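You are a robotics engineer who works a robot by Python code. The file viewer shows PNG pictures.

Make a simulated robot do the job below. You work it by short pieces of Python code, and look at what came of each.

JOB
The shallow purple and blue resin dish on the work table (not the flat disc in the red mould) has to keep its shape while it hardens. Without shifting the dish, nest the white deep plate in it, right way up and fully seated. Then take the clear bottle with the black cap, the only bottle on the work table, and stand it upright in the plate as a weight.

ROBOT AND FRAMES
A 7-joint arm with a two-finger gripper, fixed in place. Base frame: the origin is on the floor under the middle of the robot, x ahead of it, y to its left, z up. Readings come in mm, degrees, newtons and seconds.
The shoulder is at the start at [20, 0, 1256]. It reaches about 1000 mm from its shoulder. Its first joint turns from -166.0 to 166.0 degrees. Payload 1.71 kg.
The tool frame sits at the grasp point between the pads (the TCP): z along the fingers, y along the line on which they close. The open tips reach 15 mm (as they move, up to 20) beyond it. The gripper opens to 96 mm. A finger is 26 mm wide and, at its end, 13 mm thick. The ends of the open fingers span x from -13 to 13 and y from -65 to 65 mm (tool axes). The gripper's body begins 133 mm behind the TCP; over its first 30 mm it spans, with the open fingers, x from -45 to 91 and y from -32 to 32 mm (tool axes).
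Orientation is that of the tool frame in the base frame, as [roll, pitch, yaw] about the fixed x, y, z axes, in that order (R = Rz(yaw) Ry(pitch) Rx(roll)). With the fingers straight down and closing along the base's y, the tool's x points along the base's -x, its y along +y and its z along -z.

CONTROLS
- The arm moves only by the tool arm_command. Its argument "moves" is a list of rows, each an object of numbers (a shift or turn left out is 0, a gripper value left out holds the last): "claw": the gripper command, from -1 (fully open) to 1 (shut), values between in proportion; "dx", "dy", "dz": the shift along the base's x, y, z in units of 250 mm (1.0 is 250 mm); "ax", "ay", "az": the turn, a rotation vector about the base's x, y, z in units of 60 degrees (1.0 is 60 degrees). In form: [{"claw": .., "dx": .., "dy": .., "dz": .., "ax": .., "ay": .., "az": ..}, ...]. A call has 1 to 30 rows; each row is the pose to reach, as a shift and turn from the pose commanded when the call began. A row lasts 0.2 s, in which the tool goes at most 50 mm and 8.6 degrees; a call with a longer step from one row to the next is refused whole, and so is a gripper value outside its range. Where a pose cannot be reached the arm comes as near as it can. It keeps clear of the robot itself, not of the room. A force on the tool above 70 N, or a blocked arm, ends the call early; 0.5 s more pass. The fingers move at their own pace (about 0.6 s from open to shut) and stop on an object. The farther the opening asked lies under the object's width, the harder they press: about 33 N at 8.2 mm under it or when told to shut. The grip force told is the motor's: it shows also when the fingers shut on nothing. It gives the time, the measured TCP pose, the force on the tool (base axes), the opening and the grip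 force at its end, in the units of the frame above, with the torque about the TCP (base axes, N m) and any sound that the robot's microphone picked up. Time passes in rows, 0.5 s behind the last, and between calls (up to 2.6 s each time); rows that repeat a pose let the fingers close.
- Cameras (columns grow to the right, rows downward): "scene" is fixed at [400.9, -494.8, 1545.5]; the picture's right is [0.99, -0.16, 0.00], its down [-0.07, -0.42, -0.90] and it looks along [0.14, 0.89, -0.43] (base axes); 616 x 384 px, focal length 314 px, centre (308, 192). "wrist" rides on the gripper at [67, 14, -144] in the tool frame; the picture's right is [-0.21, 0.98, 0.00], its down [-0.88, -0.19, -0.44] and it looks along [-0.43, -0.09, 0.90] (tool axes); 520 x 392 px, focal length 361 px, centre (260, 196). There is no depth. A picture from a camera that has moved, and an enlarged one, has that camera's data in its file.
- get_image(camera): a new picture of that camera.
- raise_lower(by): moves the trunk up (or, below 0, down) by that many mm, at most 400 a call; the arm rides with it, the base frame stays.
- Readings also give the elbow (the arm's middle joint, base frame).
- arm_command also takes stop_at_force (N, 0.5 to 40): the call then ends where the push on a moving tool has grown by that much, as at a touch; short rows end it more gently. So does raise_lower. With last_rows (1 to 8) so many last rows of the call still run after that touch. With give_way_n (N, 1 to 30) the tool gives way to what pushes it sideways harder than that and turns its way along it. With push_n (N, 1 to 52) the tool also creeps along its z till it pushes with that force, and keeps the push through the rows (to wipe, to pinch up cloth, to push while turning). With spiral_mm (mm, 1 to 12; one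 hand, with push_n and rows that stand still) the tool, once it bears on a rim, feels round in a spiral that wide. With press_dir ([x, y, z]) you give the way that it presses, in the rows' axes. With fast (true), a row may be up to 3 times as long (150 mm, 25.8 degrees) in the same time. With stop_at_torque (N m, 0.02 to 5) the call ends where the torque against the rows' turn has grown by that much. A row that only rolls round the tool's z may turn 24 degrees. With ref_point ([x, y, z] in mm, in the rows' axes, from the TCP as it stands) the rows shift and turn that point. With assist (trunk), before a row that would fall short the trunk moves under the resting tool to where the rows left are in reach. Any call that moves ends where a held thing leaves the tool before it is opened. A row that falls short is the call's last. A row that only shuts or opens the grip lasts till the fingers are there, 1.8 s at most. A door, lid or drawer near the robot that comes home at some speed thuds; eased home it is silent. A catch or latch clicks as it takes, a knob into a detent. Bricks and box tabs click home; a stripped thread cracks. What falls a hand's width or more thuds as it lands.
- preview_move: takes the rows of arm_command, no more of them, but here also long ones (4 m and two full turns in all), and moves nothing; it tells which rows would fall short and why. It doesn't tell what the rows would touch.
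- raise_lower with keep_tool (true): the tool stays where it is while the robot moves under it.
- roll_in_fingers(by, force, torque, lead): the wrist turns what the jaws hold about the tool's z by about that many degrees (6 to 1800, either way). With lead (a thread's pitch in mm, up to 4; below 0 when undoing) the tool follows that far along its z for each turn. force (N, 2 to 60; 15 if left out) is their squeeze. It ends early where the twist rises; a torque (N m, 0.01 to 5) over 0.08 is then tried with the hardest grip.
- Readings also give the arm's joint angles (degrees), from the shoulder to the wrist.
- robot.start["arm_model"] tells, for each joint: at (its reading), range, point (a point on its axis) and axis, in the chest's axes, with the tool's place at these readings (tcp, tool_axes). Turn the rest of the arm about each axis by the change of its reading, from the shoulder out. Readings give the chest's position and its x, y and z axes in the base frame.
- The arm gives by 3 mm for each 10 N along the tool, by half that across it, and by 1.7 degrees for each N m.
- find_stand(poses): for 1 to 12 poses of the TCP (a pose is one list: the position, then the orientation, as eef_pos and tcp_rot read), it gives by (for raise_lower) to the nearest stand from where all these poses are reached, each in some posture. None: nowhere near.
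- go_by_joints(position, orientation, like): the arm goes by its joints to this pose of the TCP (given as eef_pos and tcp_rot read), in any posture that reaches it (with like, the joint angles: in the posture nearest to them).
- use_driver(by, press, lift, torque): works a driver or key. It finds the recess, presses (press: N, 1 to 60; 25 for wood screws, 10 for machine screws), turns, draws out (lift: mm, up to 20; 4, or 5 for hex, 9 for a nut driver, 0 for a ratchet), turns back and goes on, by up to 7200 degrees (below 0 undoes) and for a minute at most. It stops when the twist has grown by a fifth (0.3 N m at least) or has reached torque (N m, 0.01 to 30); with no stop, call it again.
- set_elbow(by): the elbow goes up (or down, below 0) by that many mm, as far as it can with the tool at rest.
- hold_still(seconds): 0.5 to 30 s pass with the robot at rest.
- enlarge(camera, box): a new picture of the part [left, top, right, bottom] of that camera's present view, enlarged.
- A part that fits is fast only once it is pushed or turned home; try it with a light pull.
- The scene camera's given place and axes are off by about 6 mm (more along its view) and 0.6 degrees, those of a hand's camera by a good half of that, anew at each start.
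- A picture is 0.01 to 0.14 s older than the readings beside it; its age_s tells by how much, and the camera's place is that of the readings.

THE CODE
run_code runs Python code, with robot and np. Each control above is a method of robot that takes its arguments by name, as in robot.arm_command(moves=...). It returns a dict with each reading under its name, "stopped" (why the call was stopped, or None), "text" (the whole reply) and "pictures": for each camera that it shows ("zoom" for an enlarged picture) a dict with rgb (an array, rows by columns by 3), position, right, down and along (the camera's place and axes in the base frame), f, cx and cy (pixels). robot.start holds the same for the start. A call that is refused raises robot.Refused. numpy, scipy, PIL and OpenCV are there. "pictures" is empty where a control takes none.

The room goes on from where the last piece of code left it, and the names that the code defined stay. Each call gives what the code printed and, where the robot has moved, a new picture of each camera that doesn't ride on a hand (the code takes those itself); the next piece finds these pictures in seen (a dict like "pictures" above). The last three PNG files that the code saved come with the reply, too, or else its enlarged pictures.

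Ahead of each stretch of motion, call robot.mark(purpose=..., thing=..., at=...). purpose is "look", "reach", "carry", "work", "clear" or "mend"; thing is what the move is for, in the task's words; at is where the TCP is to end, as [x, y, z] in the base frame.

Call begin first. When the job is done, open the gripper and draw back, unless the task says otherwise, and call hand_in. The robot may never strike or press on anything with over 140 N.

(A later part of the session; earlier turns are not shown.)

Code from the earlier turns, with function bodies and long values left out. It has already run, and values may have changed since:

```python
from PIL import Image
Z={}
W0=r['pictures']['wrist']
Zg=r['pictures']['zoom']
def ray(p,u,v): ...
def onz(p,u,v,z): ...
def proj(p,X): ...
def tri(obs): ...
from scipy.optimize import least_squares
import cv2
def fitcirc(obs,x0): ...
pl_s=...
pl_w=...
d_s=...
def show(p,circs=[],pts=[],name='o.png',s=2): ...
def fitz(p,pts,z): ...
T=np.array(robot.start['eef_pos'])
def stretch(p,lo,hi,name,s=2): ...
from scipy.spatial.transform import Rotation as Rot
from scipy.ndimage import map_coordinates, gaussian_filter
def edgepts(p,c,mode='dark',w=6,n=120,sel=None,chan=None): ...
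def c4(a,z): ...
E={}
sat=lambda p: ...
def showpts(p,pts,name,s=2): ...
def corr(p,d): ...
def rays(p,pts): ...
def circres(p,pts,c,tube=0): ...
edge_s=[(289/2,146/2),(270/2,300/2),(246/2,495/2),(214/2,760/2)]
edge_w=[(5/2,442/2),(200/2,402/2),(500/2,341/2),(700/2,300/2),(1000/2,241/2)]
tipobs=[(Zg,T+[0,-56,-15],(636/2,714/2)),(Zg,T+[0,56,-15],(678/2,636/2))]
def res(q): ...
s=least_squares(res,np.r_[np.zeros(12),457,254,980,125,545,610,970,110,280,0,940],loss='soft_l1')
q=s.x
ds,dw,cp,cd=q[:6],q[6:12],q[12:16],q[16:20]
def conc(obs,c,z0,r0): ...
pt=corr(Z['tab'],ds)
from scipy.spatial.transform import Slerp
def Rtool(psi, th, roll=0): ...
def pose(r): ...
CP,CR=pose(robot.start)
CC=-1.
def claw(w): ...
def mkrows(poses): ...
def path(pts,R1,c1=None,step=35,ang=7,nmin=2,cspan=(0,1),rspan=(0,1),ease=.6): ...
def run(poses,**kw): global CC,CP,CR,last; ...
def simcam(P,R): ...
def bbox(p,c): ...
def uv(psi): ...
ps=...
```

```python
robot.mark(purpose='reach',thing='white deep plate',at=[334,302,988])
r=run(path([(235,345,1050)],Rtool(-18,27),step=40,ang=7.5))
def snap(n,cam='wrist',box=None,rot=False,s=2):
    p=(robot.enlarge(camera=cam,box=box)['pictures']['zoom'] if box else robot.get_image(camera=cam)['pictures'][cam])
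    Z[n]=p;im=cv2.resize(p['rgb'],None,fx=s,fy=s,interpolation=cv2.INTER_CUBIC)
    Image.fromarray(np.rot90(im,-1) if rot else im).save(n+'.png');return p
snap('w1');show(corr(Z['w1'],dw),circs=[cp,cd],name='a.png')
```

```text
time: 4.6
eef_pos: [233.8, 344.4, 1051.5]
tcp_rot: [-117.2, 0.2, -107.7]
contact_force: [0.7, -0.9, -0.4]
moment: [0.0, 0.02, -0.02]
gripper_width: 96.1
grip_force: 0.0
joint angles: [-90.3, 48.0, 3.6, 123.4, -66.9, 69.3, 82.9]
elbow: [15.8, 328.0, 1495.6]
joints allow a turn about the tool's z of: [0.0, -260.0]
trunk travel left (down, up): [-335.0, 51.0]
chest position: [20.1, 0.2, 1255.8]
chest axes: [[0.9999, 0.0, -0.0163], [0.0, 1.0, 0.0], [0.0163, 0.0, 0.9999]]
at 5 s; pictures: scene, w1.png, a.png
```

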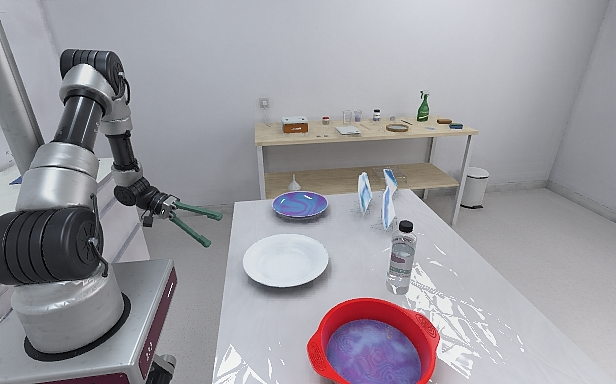

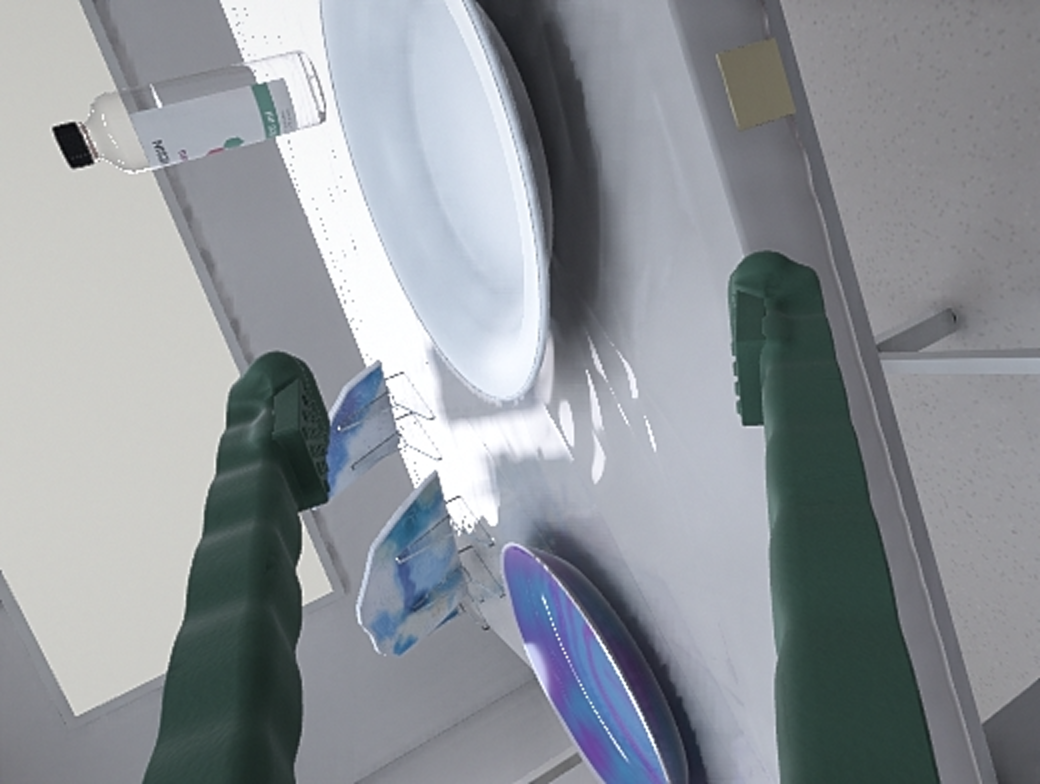

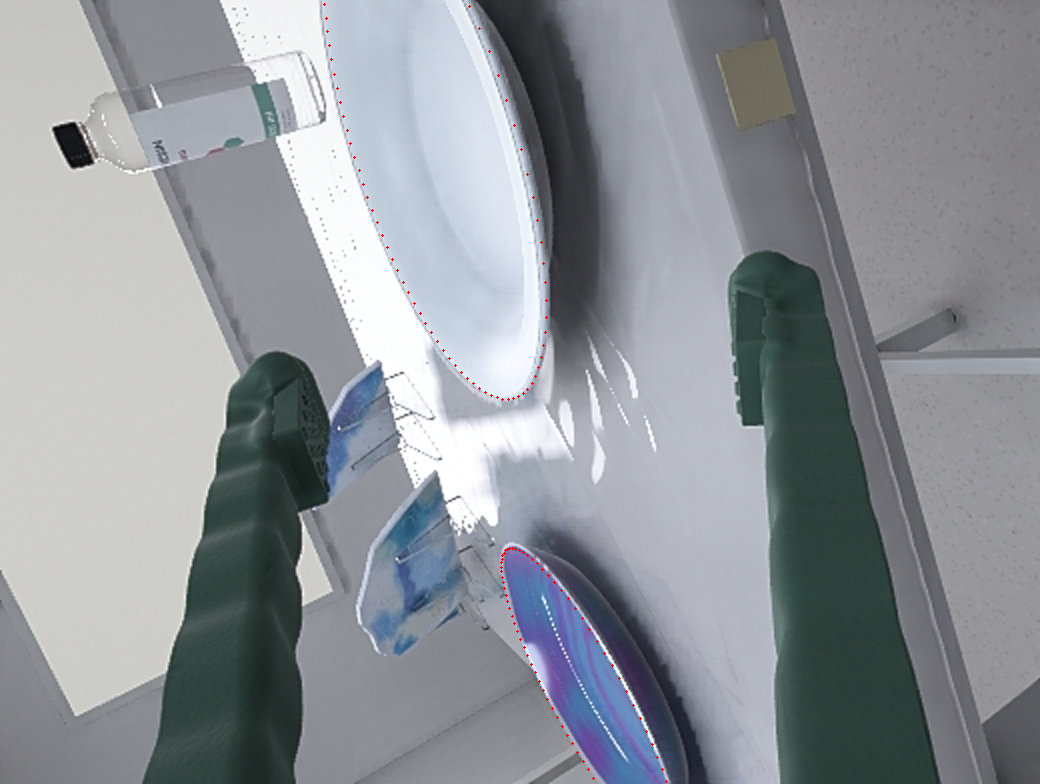

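```python
snap('w1b','wrist',[15,10,175,110],rot=True)
snap('w1p','wrist',[130,0,310,210],rot=True)
snap('w1d','wrist',[235,260,365,392],rot=True)
_=snap('s1g','scene',[160,185,240,255])
```

```text
at 5 s; pictures: w1p.png, w1d.png, s1g.png
```

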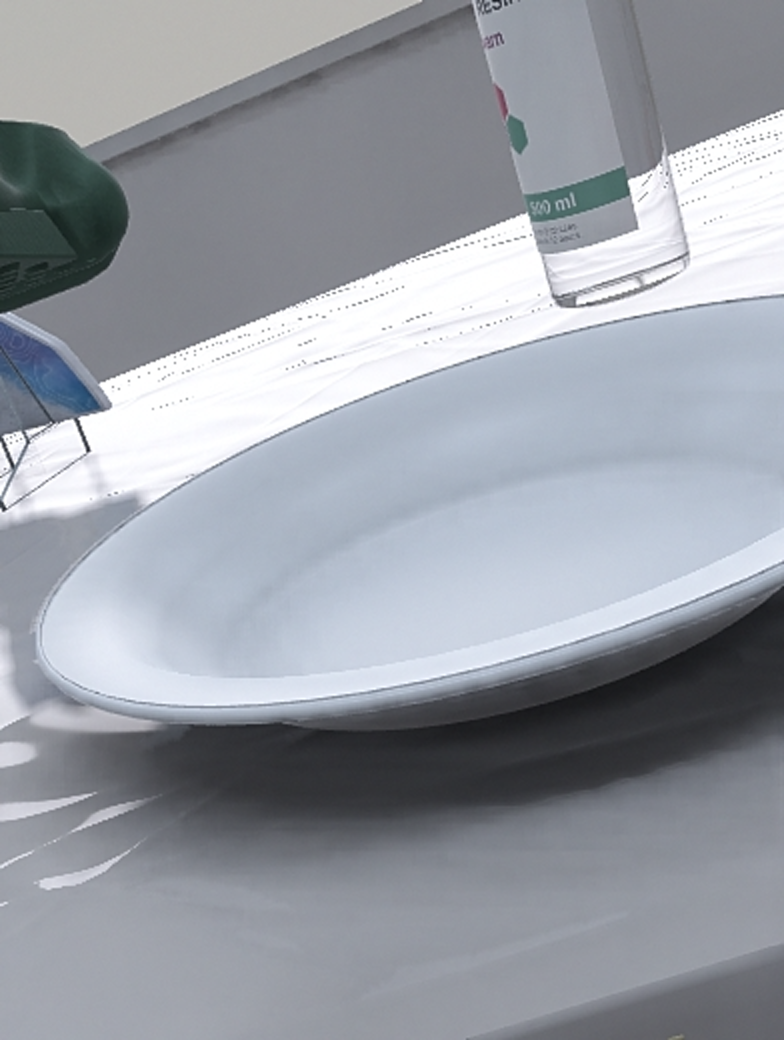

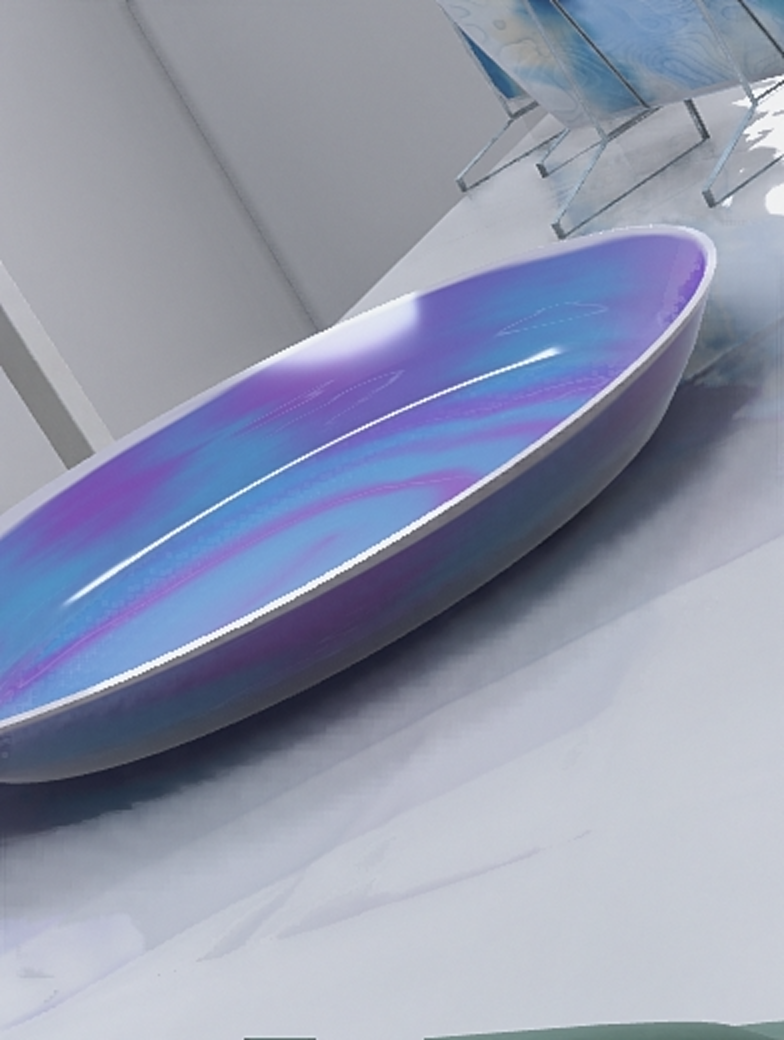

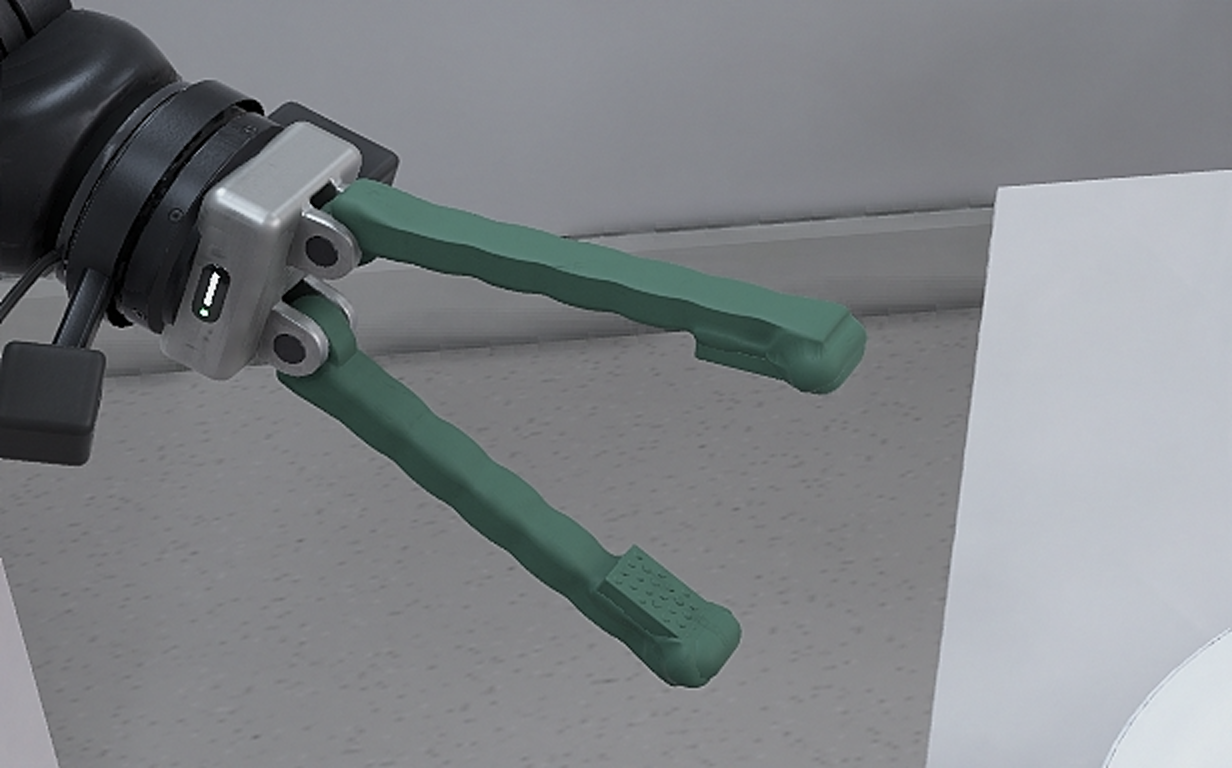

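```python
def unrot(pts):return np.array([(y/2,(784-x)/2) for x,y in pts],float)
E['pw1']=unrot([(770,295),(700,303),(600,322),(500,350),(400,383),(300,421),(200,469),(100,540),(50,595),(35,640),(50,682),(100,712),(170,723),(250,722),(400,701),(500,679),(600,652),(700,620),(770,590)])
E['dw1']=unrot([(60,476),(120,438),(200,390),(300,336),(400,291),(500,256),(600,231),(670,225),(705,236),(717,262),(700,307),(650,364),(580,425),(500,484),(400,547),(300,601),(200,648),(100,692),(10,728)])
P1,R1=pose(last)
tipobs+=[(Z['s1g'],P1+R1.apply([0,58,13]),(718/2,660/2)),(Z['s1g'],P1+R1.apply([0,-58,13]),(853/2,357/2))]
CO=[('plate','s','ps','p'),('wplate','w','pw0','p'),('w1p','w','pw1','p'),('dish','s','ds','d'),('wdish','w','dw0','d'),('w1d','w','dw1','d')]
feet=list(zip(np.array([(326,492),(368,412),(586,348),(620,296)])/2,unrot([(709,206),(559,238),(542,176),(461,192)])))
def res(q):
    ds,dw,cp,cd,tb=q[:6],q[6:12],q[12:16],q[16:20],q[20:23]
    D=dict(s=ds,w=dw)
    o=[ds[:3]/.5,ds[3:]/[5,5,9],dw[:3]/.3,dw[3:]/3]
    for n,c,e,w in CO:
        o.append(circres(corr(Z[n],D[c]),E[e],cp if w=='p' else cd,q[23] if w=='p' else 1.4)/(.5*np.sqrt(max(len(E[e]),15)/15)))
    for p,X,uv_ in tipobs:o.append((proj(corr(p,ds),X)[0]-uv_)/(p['f']/400))
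    for p,pts in((corr(Z['tab'],ds),edge_s),(corr(W0,dw),edge_w),(corr(Z['w1'],dw),[(667/2,2/2),(705/2,135/2),(740/2,250/2)])):
        X=np.array([onz(p,u,v,tb[2]) for u,v in pts]);o.append((X[:,0]-tb[0]-tb[1]*X[:,1])/2)
    for a,b in feet:
        X=onz(corr(Z['stands'],ds),*a,tb[2]);o.append((proj(corr(Z['w1d'],dw),X)[0]-b)/2)
    return np.concatenate(o)
s=least_squares(res,np.r_[q[:23],2.5],loss='soft_l1')
q=s.x;print(q[:6],q[6:12],q[12:16],q[16:20],q[20:],s.cost,sep='\n');print(np.sqrt(np.diag(np.linalg.inv(s.jac.T@s.jac))));print(s.fun[-28:])
ds,dw,cp,cd=q[:6],q[6:12],q[12:16],q[16:20]
Image.open('w1b.png').save('a.png')
Image.fromarray(Z['bottle']['rgb']).resize((1232,768),Image.LANCZOS).save('b.png')
```

```text
[ 0.25 -0.43  0.3  -1.62 -7.52  1.22]
[ 0.18  0.07  0.57 -0.02  2.25  1.2 ]
[447.24 259.92 988.99 122.13]
[534.63 606.34 984.27 109.02]
[270.78   0.   957.2    1.91]
35.63990230201563
[0.09 0.14 0.11 3.   1.88 5.05 0.14 0.08 0.11 1.07 1.   1.9  1.76 0.65 1.44 0.87 2.4  2.22 1.46 0.71 1.9  0.   1.8  0.43]
[-0.05  0.32 -0.03  0.14 -0.11  0.78 -0.35  0.36  0.73  0.77  0.83  1.05 -0.41 -0.52 -0.51 -0.61  0.02 -0.74 -0.13 -0.04  0.76 -0.44  0.71 -0.34
  0.79 -0.67  0.74 -0.29]
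at 5 s; pictures: a.png, b.png
```

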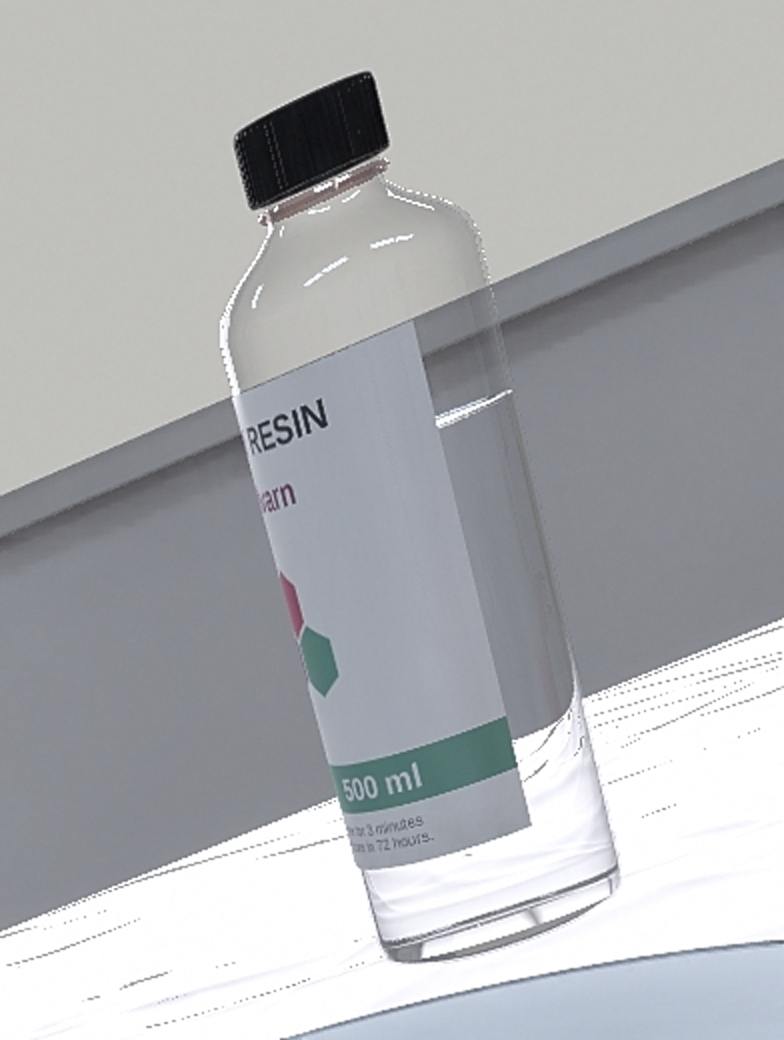

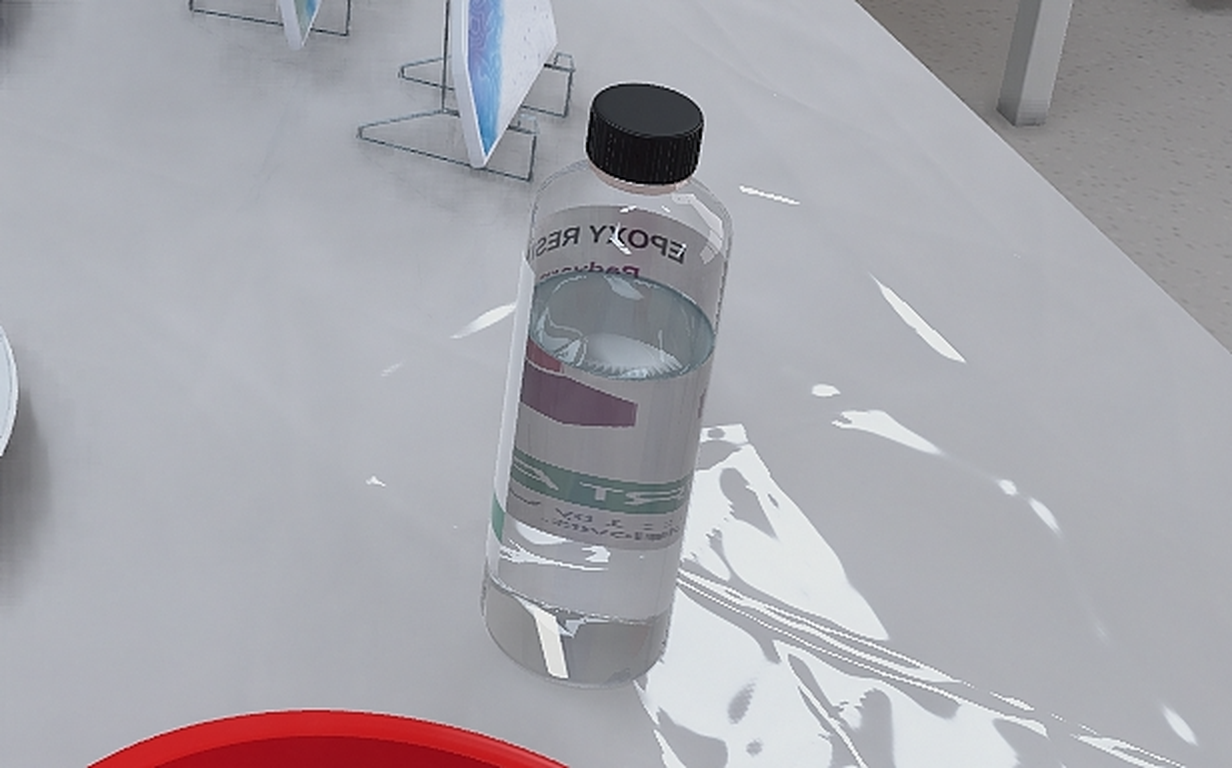

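```python
cs=lambda n:corr(Z[n],ds);cw=lambda n:corr(Z[n],dw)
captop,e=tri([(cs('bottle'),647/2,110/2),(cw('w1b'),*unrot([(302,102)])[0])]);print('cap',captop,e)
def fitc(obs,x0,fix={}):
    idx=[i for i in range(4) if i not in fix]
    def full(a):
        c=np.array(x0,float);c[idx]=a
        for k,v in fix.items():c[k]=v
        return c
    s=least_squares(lambda a:np.concatenate([circres(p,pts,full(a)) for p,pts in obs]),np.array(x0,float)[idx]);return full(s.x),round(float(np.std(s.fun)),2)
bb=[(cs('bottle'),np.array([(483,615),(500,652),(540,680),(590,688),(635,678),(660,655)])/2),(cw('w1b'),unrot([(393,961),(440,963),(500,952),(560,932),(605,908),(618,890)]))]
print('base',fitc(bb,[735,120,952,30]),fitc(bb,[735,120,952,30],{0:captop[0],1:captop[1]}))
for a,b in feet:print(tri([(cs('stands'),*a),(cw('w1d'),*b)]))
def prof(p,pts,c,zs):
    return [np.round([np.hypot(*(onz(p,u,v,z)[:2]-c[:2])) for u,v in pts],1) for z in zs]
zs=[952,956,960,964,968,972]
print('plate underside',*zip(zs,prof(cw('w1p'),unrot([(400,728),(500,714),(600,685),(700,641)]),cp,zs)),sep='\n')
print('dish underside w',*zip(zs,prof(cw('w1d'),unrot([(100,768),(300,684),(500,563),(600,487),(650,437)]),cd,zs)),sep='\n')
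print('dish underside s',*zip(zs,prof(cs('dish'),np.array([(400,570),(600,605),(800,580)])/2,cd,zs)),sep='\n')
print('dish highlight',fitc([(cw('w1d'),unrot([(70,600),(200,514),(350,428),(550,352)])),(cw('wdish'),np.array([(360,288),(430,260),(480,210),(500,160)]))],[0,0,958,80],{0:cd[0],1:cd[1]}))
print('floor',conc([(cs('plate'),[(350,470),(420,350),(600,290),(760,325),(855,420),(820,510)]),(cw('wplate'),[(225,350),(270,460),(400,532),(500,543),(650,495),(718,370),(660,235)]),(cw('w1p'),2*unrot([(230,630),(330,550),(500,485),(680,458)]))],cp,950,75))
print('shoulder',conc([(cs('plate'),[(570,593),(400,562),(820,527),(285,420),(620,190),(925,330)]),(cw('wplate'),[(803,420),(480,655),(690,580),(430,150),(300,610)]),(cw('w1p'),2*unrot([(250,676),(400,655),(600,602),(750,540)]))],cp,970,100))
```

```text
cap [ 731.62  117.4  1158.01] [array([0. , 0.9]), array([-0.8,  0.9])]
base (array([731.78, 118.51, 957.04,  27.81]), 0.76) (array([731.62, 117.4 , 957.24,  27.62]), 0.94)
(array([724.16, 553.76, 957.91]), [array([-0. , -0.6]), array([ 0.5, -0.7])])
(array([761.34, 619.68, 957.91]), [array([-0.1, -0.5]), array([ 0.4, -0.6])])
(array([875.22, 663.91, 958.11]), [array([-0.1, -0.8]), array([ 0.6, -0.8])])
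(array([909.77, 713.25, 958.11]), [array([-0.1, -0.6]), array([ 0.4, -0.6])])
plate underside
(952, array([67.7, 67.1, 67.4, 69.5]))
(956, array([74.5, 74.9, 74.9, 75.7]))
(960, array([81.6, 82.6, 82.5, 82.2]))
(964, array([88.8, 90.4, 90.2, 89. ]))
(968, array([96.2, 98.1, 97.8, 96. ]))
(972, array([103.6, 105.9, 105.5, 103.1]))
dish underside w
(952, array([73.3, 61.5, 62.2, 70.8, 78.4]))
(956, array([79.6, 73.2, 73.3, 78.5, 82.7]))
(960, array([87.3, 85. , 84.7, 87.3, 88.8]))
(964, array([96.1, 96.9, 96.4, 97. , 96.4]))
(968, array([105.8, 108.9, 108.2, 107.4, 105. ]))
(972, array([116.1, 121. , 120.2, 118.2, 114.5]))
dish underside s
(952, array([77.2, 74. , 77.9]))
(956, array([82. , 80.9, 83.5]))
(960, array([87.1, 87.7, 89.3]))
(964, array([92.5, 94.6, 95.3]))
(968, array([ 98.1, 101.5, 101.4]))
(972, array([103.9, 108.3, 107.6]))
dish highlight (array([534.63, 606.34, 965.34,  74.02]), 1.11)
floor (array([959.26,  77.36]), np.float64(1.069213826769145))
shoulder (array([984.86,  98.85]), np.float64(1.7185058850080253))
at 5 s; pictures: none, as the robot has not moved
```

```python
psi=-20;Rg=Rtool(psi,14);zt=Rg.apply([0,0,1])
G=np.r_[cp[:2],988.5]-120*uv(psi)
robot.mark(purpose='reach',thing='white deep plate',at=G.tolist())
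r=run(path([G-60*zt+[0,0,8],G-36*zt],Rg,c1=claw(18),step=20,nmin=8,cspan=(0,.15)))
snap('w2',rot=True);snap('w2p','wrist',[170,70,330,270],rot=True);_=snap('s2g','scene',[210,225,290,285])
```

```text
time: 6.6
eef_pos: [299.0, 312.3, 994.3]
tcp_rot: [-104.0, -0.1, -110.3]
contact_force: [0.3, 0.7, -0.1]
moment: [-0.01, 0.0, 0.0]
gripper_width: 18.2
grip_force: 0.0
joint angles: [-88.3, 64.1, -2.6, 119.0, -73.3, 73.6, 92.5]
elbow: [30.4, 378.7, 1399.4]
joints allow a turn about the tool's z of: [30.0, -260.0]
trunk travel left (down, up): [-335.0, 51.0]
chest position: [20.8, 0.3, 1255.7]
chest axes: [[0.9999, 0.0, -0.0168], [0.0, 1.0, -0.0002], [0.0168, 0.0002, 0.9999]]
at 7 s; pictures: scene, w2.png, w2p.png, s2g.png
```

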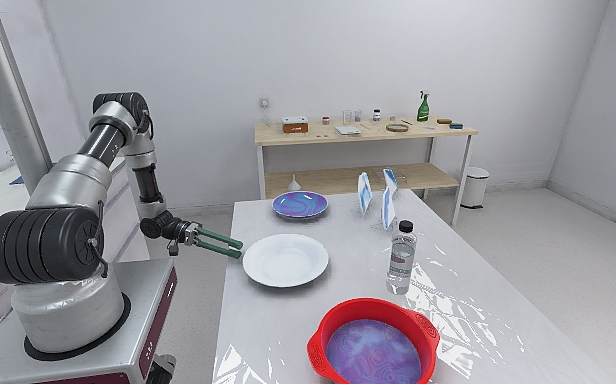

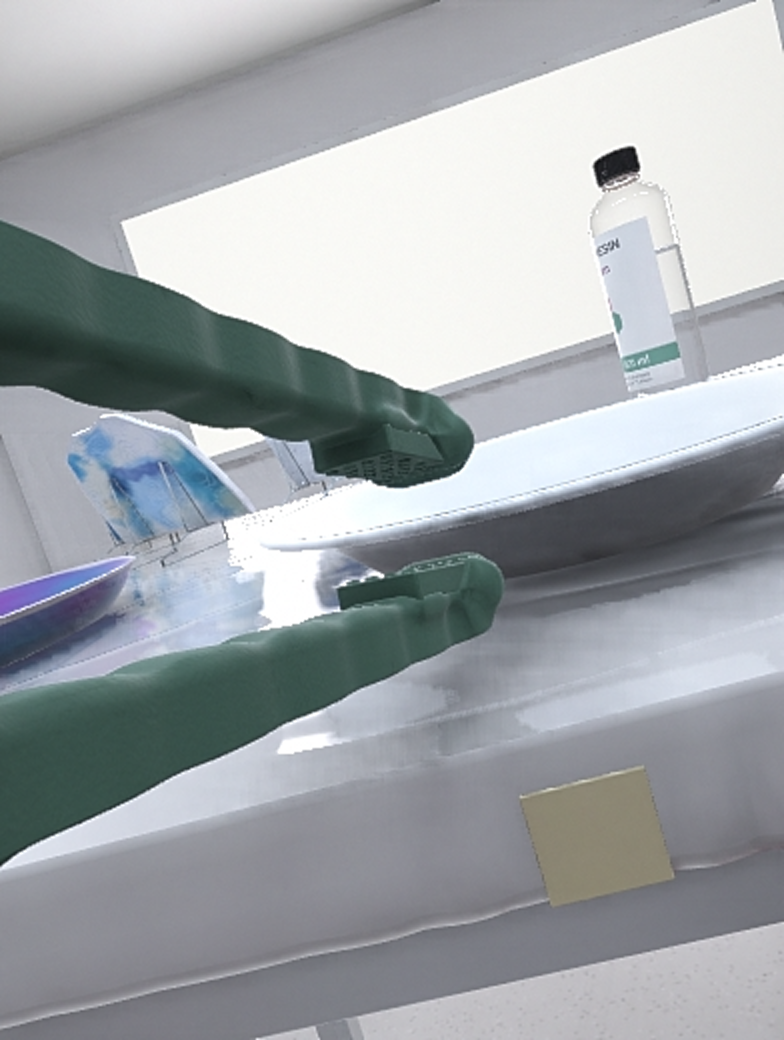

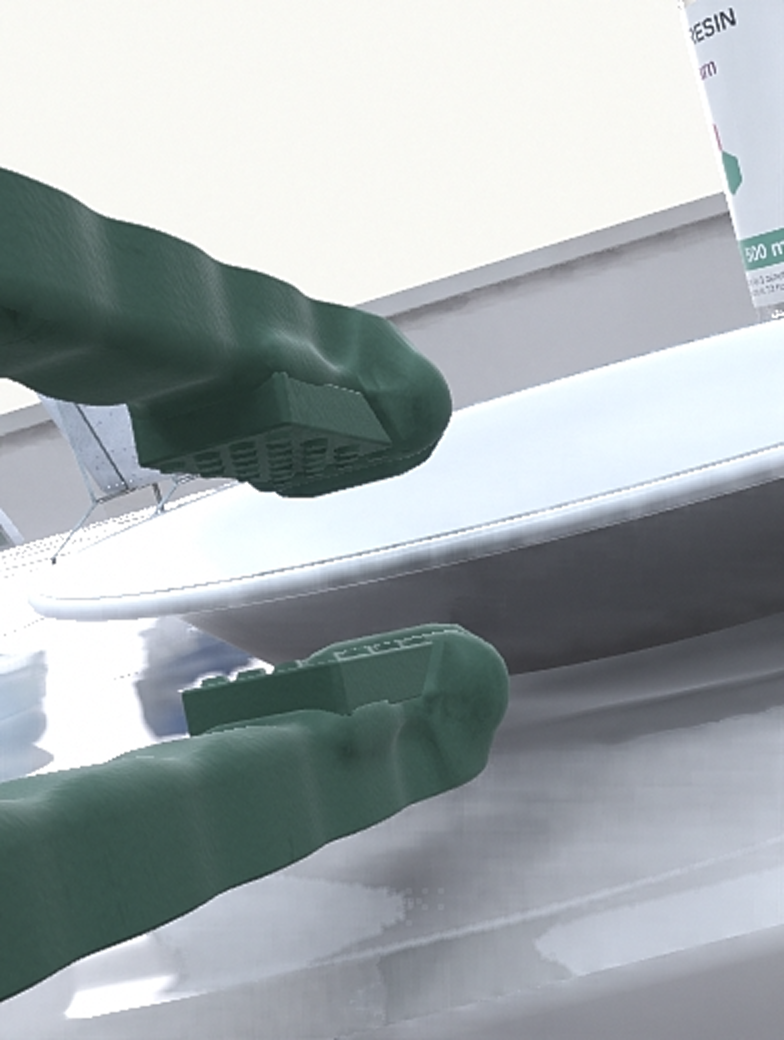

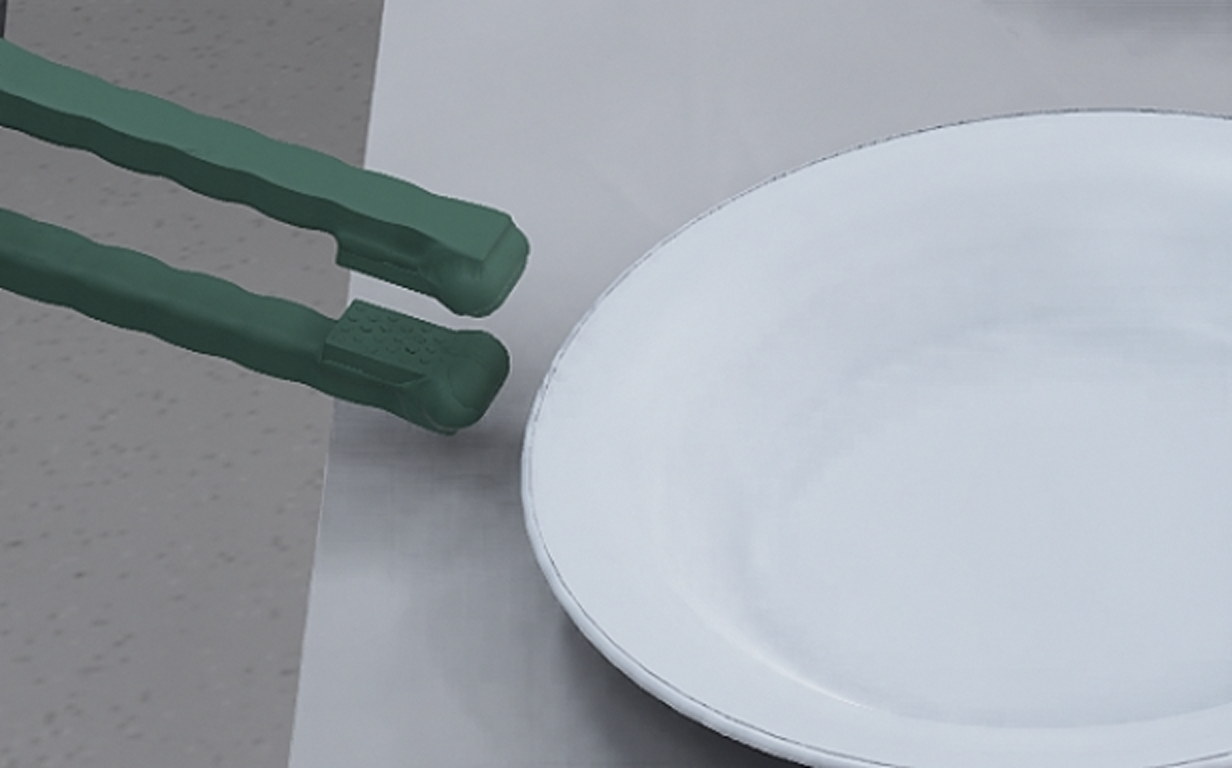

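```python
E['pw2']=unrot([(29,600),(60,617),(120,619),(200,612),(300,597),(400,577),(500,555),(600,529),(700,501),(778,478),(500,399),(600,369),(700,341),(770,323)])
CO.append(('w2p','w','pw2','p'))
P2,R2=pose(last)
tipobs+=[(Z['s2g'],P2+R2.apply([0,15.5,19]),(488/2,387/2)),(Z['s2g'],P2+R2.apply([0,-15.5,19]),(512/2,270/2))]
s=least_squares(res,q,loss='soft_l1')
q=s.x;print(q[:6],q[6:12],q[12:16],q[16:20],q[20:],s.cost,sep='\n');print(np.sqrt(np.diag(np.linalg.inv(s.jac.T@s.jac))))
ds,dw,cp,cd=q[:6],q[6:12],q[12:16],q[16:20]
print(circres(cw('w2p'),E['pw2'],cp))
zs=[958,960,962,964,968,972,976,980,984]
print('plate underside',*zip(zs,prof(cw('w2p'),unrot([(180,617),(225,641),(270,667),(520,674),(650,652),(775,622)]),cp,zs)),sep='\n')
snap('w2d','wrist',[255,205,345,392],rot=True)
snap('w2e','wrist',[250,190,320,280],rot=True)
show(cw('w2p'),circs=[cp],pts=[P2+R2.apply([x,y,z]) for x in(-10,10) for y in(-9.1,9.1) for z in(-20,0,20)],name='a.png')
Image.open('a.png').rotate(-90,expand=True).save('a.png')
```

```text
[ 0.25 -0.41  0.26  1.63 -7.73 -7.11]
[0.14 0.14 0.56 0.59 2.16 0.2 ]
[450.25 259.77 986.9  123.88]
[538.53 609.93 982.09 110.15]
[272.29   0.   954.54   1.53]
43.380406293328086
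[0.09 0.14 0.1  2.64 1.84 3.85 0.12 0.07 0.1  0.96 0.88 1.58 1.04 0.63 0.89 0.62 1.52 1.52 1.02 0.5  1.67 0.   1.27 0.28]
[1.47 0.7  1.01 1.34 1.62 1.7  1.84 1.74 1.63 1.56 1.2  1.23 1.2  1.01]
plate underside
(958, array([142.5,  99.4,  82.8,  85.6,  88.5,  90.5]))
(960, array([133.1,  95.1,  84.1,  92.8,  95.9,  97.6]))
(962, array([124.5,  92.1,  86.6, 100. , 103.2, 104.8]))
(964, array([116.7,  90.4,  90. , 107.3, 110.6, 112. ]))
(968, array([104.5,  91.2,  99.3, 122. , 125.4, 126.5]))
(972, array([ 98.1,  97.4, 111.4, 136.8, 140.2, 141.1]))
(976, array([ 98.7, 108. , 125.3, 151.7, 155. , 155.7]))
(980, array([106.3, 122. , 140.6, 166.6, 169.8, 170.3]))
(984, array([119.4, 138.3, 156.8, 181.7, 184.5, 185. ]))
at 7 s; pictures: w2d.png, w2e.png, a.png
```

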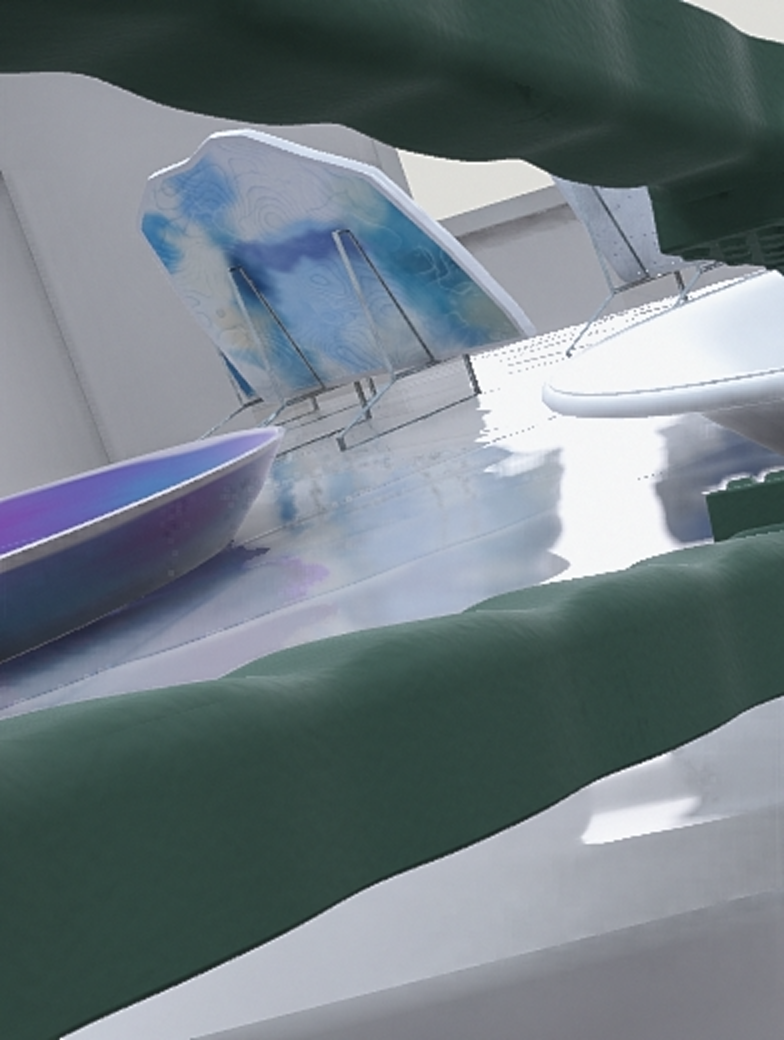

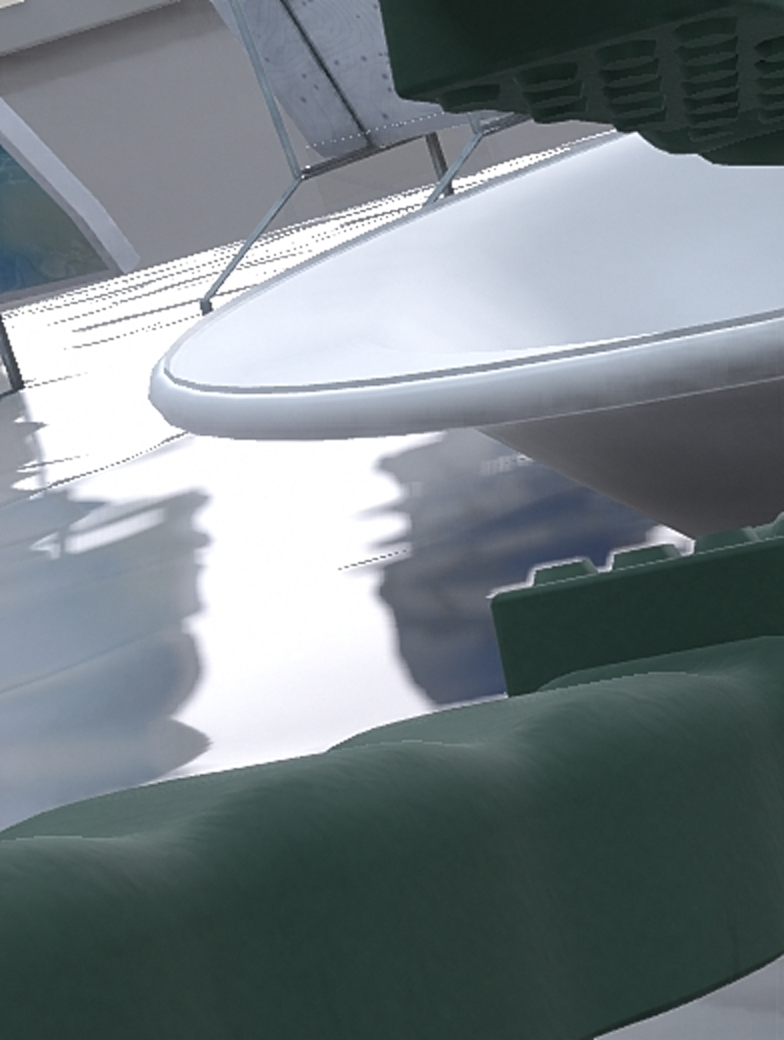

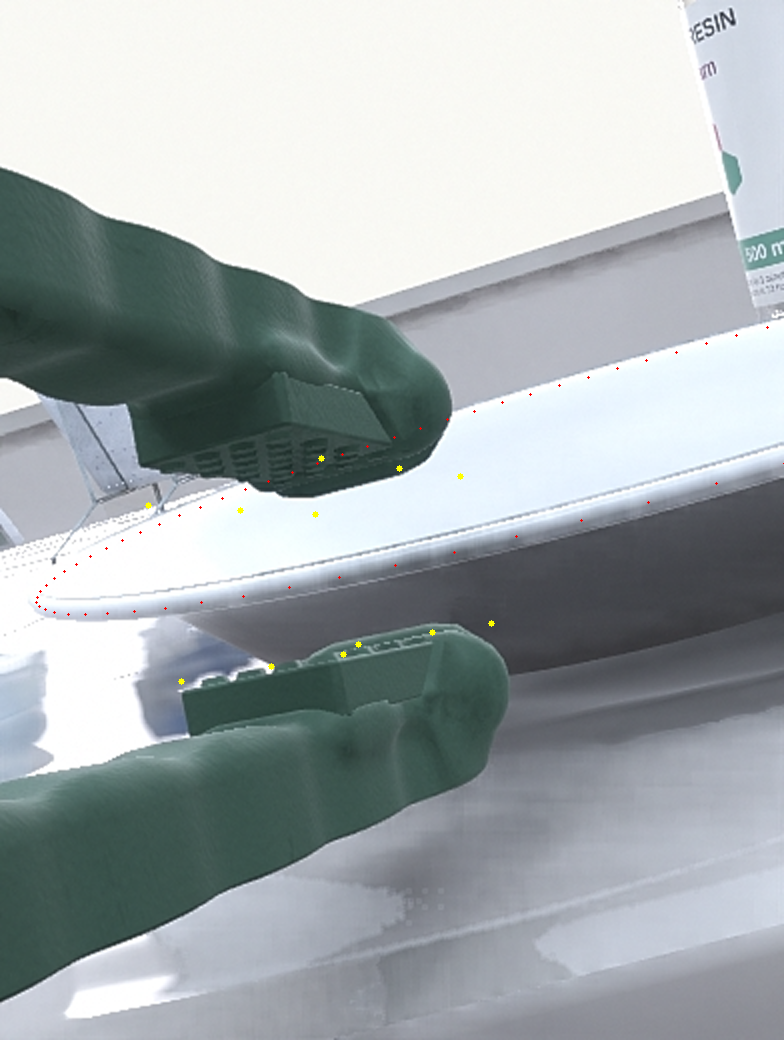

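```python
padc=unrot([(140,465),(293,424),(183,692),(340,663)])
def res2(x):
    a,b,z=x[24:27]
    X=P2+R2.apply([[-a,-b,z],[a,-b,z],[-a,b,z],[a,b,z]])
    return np.r_[res(x[:24]),((proj(corr(Z['w2p'],x[6:12]),X)-padc)/1.0).ravel()]
s=least_squares(res2,np.r_[q[:24],10,11,-20],loss='soft_l1')
q=s.x;print(q[:6],q[6:12],q[12:16],q[16:20],q[20:],s.cost,s.fun[-8:],sep='\n')
ds,dw,cp,cd=q[:6],q[6:12],q[12:16],q[16:20]
rim=np.r_[cp[:3]]-cp[3]*uv(psi);print('rim in tool',R2.inv().apply(rim-P2), 'centre',R2.inv().apply(cp[:3]-P2))
print('shoulder',conc([(cs('plate'),[(570,593),(400,562),(820,527)]),(cw('w1p'),2*unrot([(250,676),(400,655),(600,602),(750,540)]))],cp,970,100))
```

```text
[ 0.22 -0.41  0.26  2.5  -7.8  -7.41]
[0.16 0.1  0.56 1.82 2.4  0.94]
[451.07 260.3  985.83 123.96]
[539.4  610.66 981.   110.24]
[272.79   0.   953.47   1.59   8.63  11.44 -23.1 ]
45.328827466632156
[ 0.99 -0.15 -0.55  0.34  0.84 -0.15 -0.58 -0.05]
rim in tool [-3.35 -0.67 37.67] centre [ -4.   -30.66 157.94]
shoulder (array([984.81, 104.22]), np.float64(0.5019681471060635))
at 7 s; pictures: none, as the robot has not moved
```

```python
d=R2.apply([-4,-0.3,44.5]);print(P2+d)
robot.mark(purpose='reach',thing='white deep plate',at=(P2+d).tolist())
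ps=path([CP+d],CR,step=12)
ps.append((ps[-1][0],ps[-1][1],1.0))
r=run(ps)
snap('w3',rot=True);snap('w3p','wrist',[170,70,330,270],rot=True);_=snap('s3g','scene',[220,220,340,300])
```

```text
[340.95 301.03 983.82]
time: 8.4
eef_pos: [340.1, 301.1, 986.7]
tcp_rot: [-104.4, -0.1, -110.1]
contact_force: [-0.6, -1.1, -0.3]
moment: [0.05, 0.12, 0.01]
gripper_width: 4.6
grip_force: 30.5
joint angles: [-84.9, 65.3, -5.6, 119.4, -78.6, 70.5, 93.8]
elbow: [56.6, 379.9, 1387.9]
joints allow a turn about the tool's z of: [80.0, -260.0]
trunk travel left (down, up): [-335.0, 51.0]
chest position: [20.5, 0.3, 1255.7]
chest axes: [[0.9999, 0.0, -0.0165], [0.0, 1.0, -0.0002], [0.0165, 0.0002, 0.9999]]
at 8 s; pictures: scene, w3.png, w3p.png, s3g.png
```

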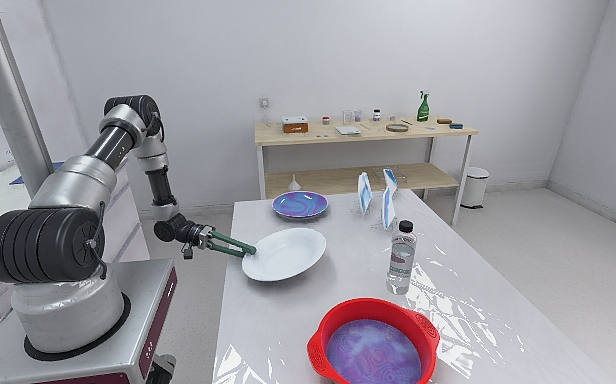

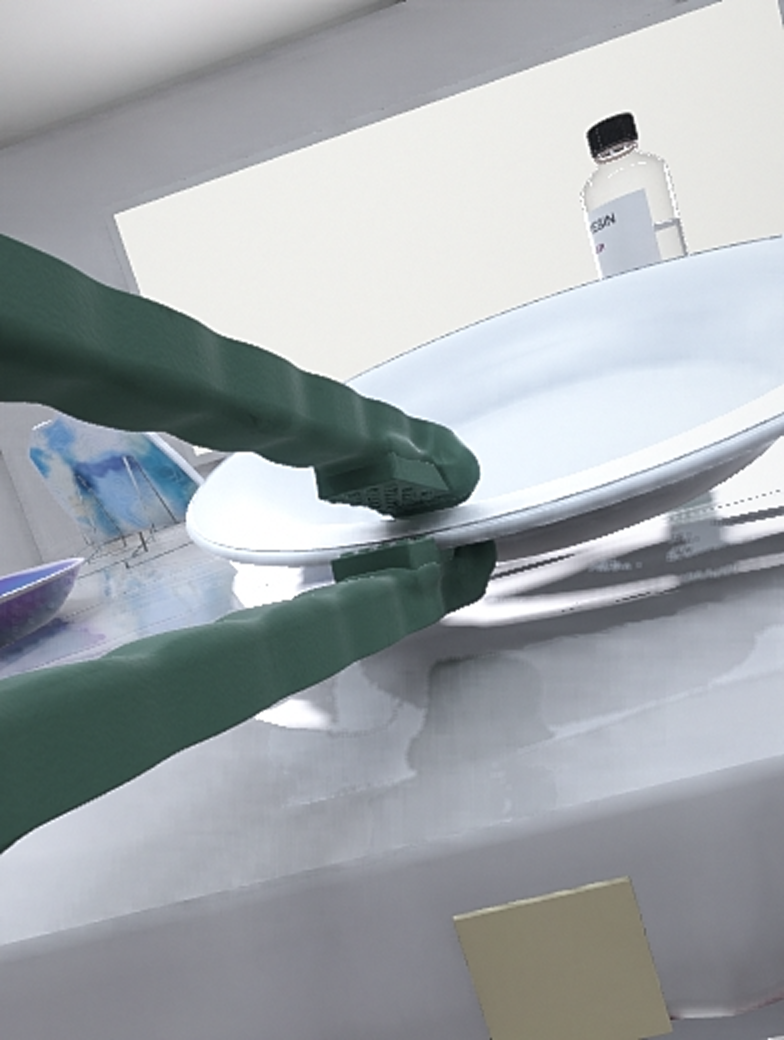

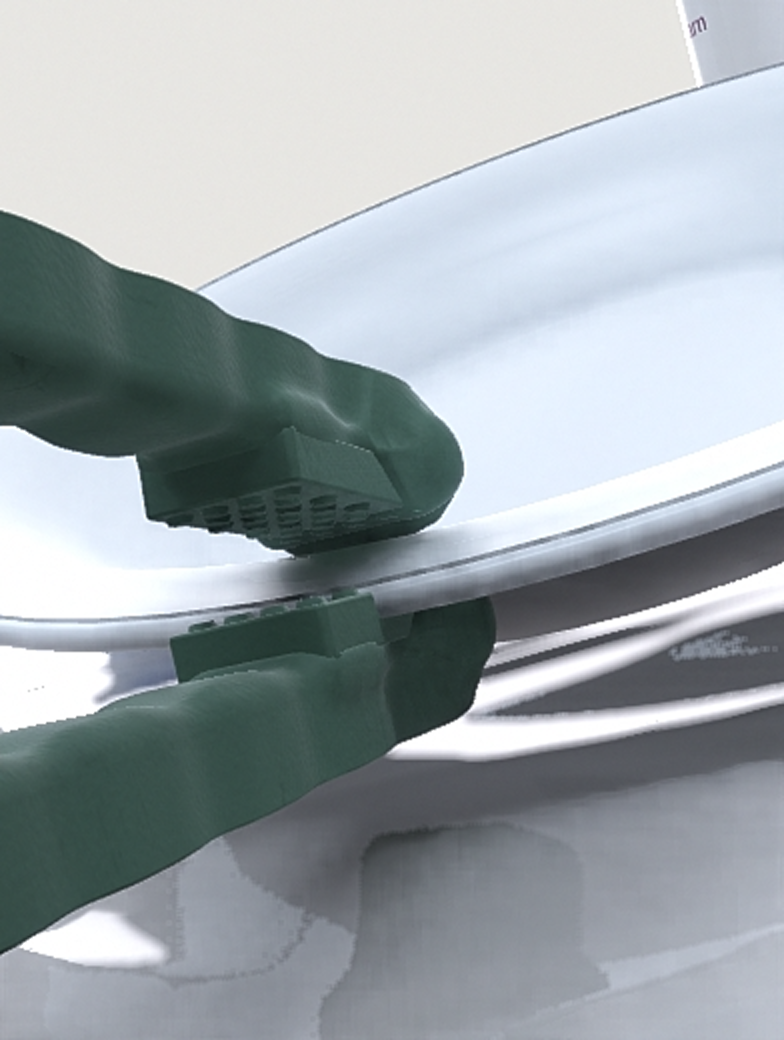

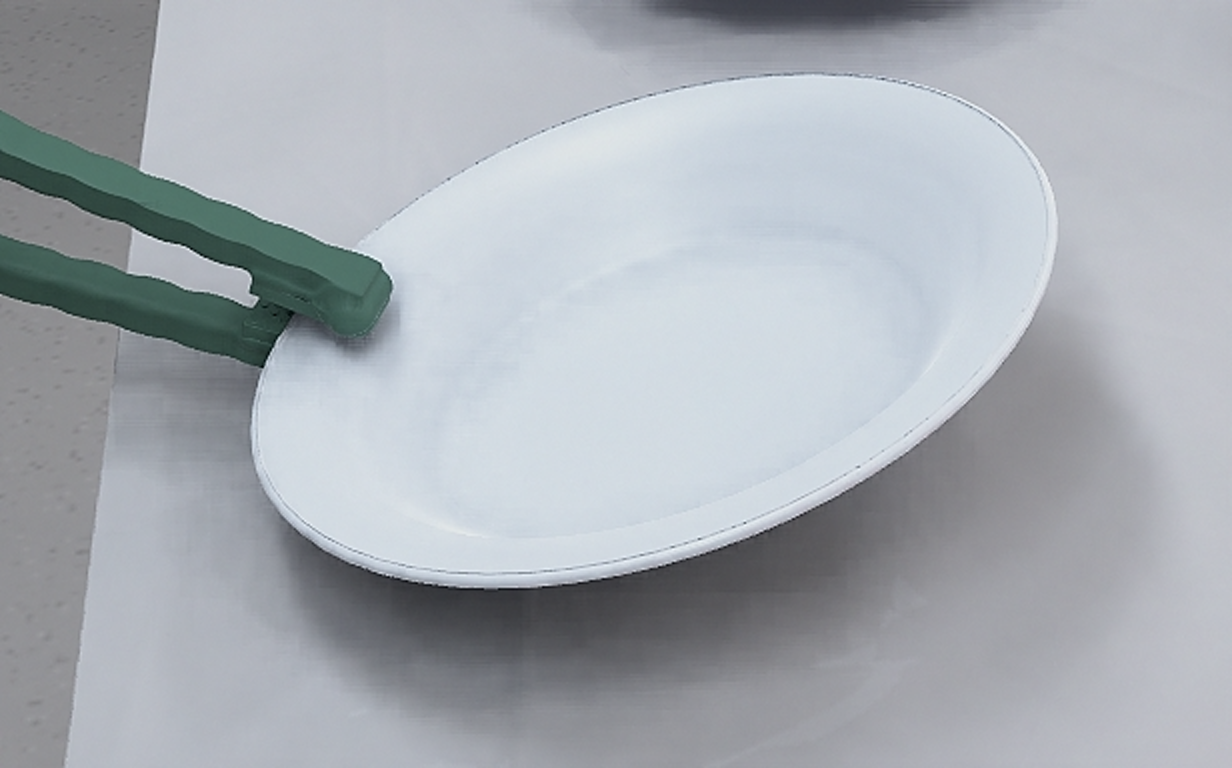

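```python
P3,R3=pose(last)
def incam(p,C,R):
    # camera expressed in the frame of a thing at C with rotation R
    o=dict(p);Ri=R.inv()
    o['position']=Ri.apply(np.array(p['position'])-C)
    for k in('right','down','along'):o[k]=Ri.apply(p[k])
    return o
def fitplate(obs,x0,rad=None,tube=None):
    rad=cp[3] if rad is None else rad;tube=q[23] if tube is None else tube
    f=lambda x:np.concatenate([circres(incam(p,x[:3],Rot.from_rotvec([x[3],x[4],0],degrees=True)),pts,np.array([0,0,0,rad]),tube) for p,pts in obs])
    s=least_squares(f,x0,loss='soft_l1',f_scale=.5);return s.x,float(np.std(s.fun))
o3=[(cw('w3'),unrot([(187,520),(205,478),(380,367),(500,315),(600,280),(700,252),(775,237),(230,560),(300,562),(560,516),(650,481),(750,434)])),
    (cw('w3p'),unrot([(210,284),(400,196),(600,119),(775,64),(20,648),(120,650),(560,582),(680,542),(775,499)])),
    (cs('s3g'),np.array([(251,430),(280,515),(380,572),(500,589),(650,572),(800,518),(950,420),(1030,320),(1058,225),(1020,138),(930,88),(810,72),(650,95),(500,153),(400,213)])/2)]
x3,e=fitplate(o3,[447,262,1015,-5,-13]);print(x3,e)
Rp=Rot.from_rotvec([x3[3],x3[4],0],degrees=True)
Cin=R3.inv().apply(x3[:3]-P3);Nin=R3.inv().apply(Rp.apply([0,0,1]));print(Cin,Nin,np.degrees(np.arctan2(-Nin[2],-Nin[1])))
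t=Rp.inv().apply(P3-x3[:3]);print('tcp in plate',np.hypot(*t[:2]),t[2])
snap('w3q','wrist',[225,130,305,240],rot=True);_=snap('s3h','scene',[232,238,272,268])
```

```text
[ 445.59  255.49 1010.81   -3.76  -13.2 ] 0.7817327617293008
[  6.62 -51.87 105.14] [ 0.02 -0.88 -0.47] 28.09023001628183
tcp in plate 117.36938816389394 3.615309363780685
at 8 s; pictures: w3q.png, s3h.png
```

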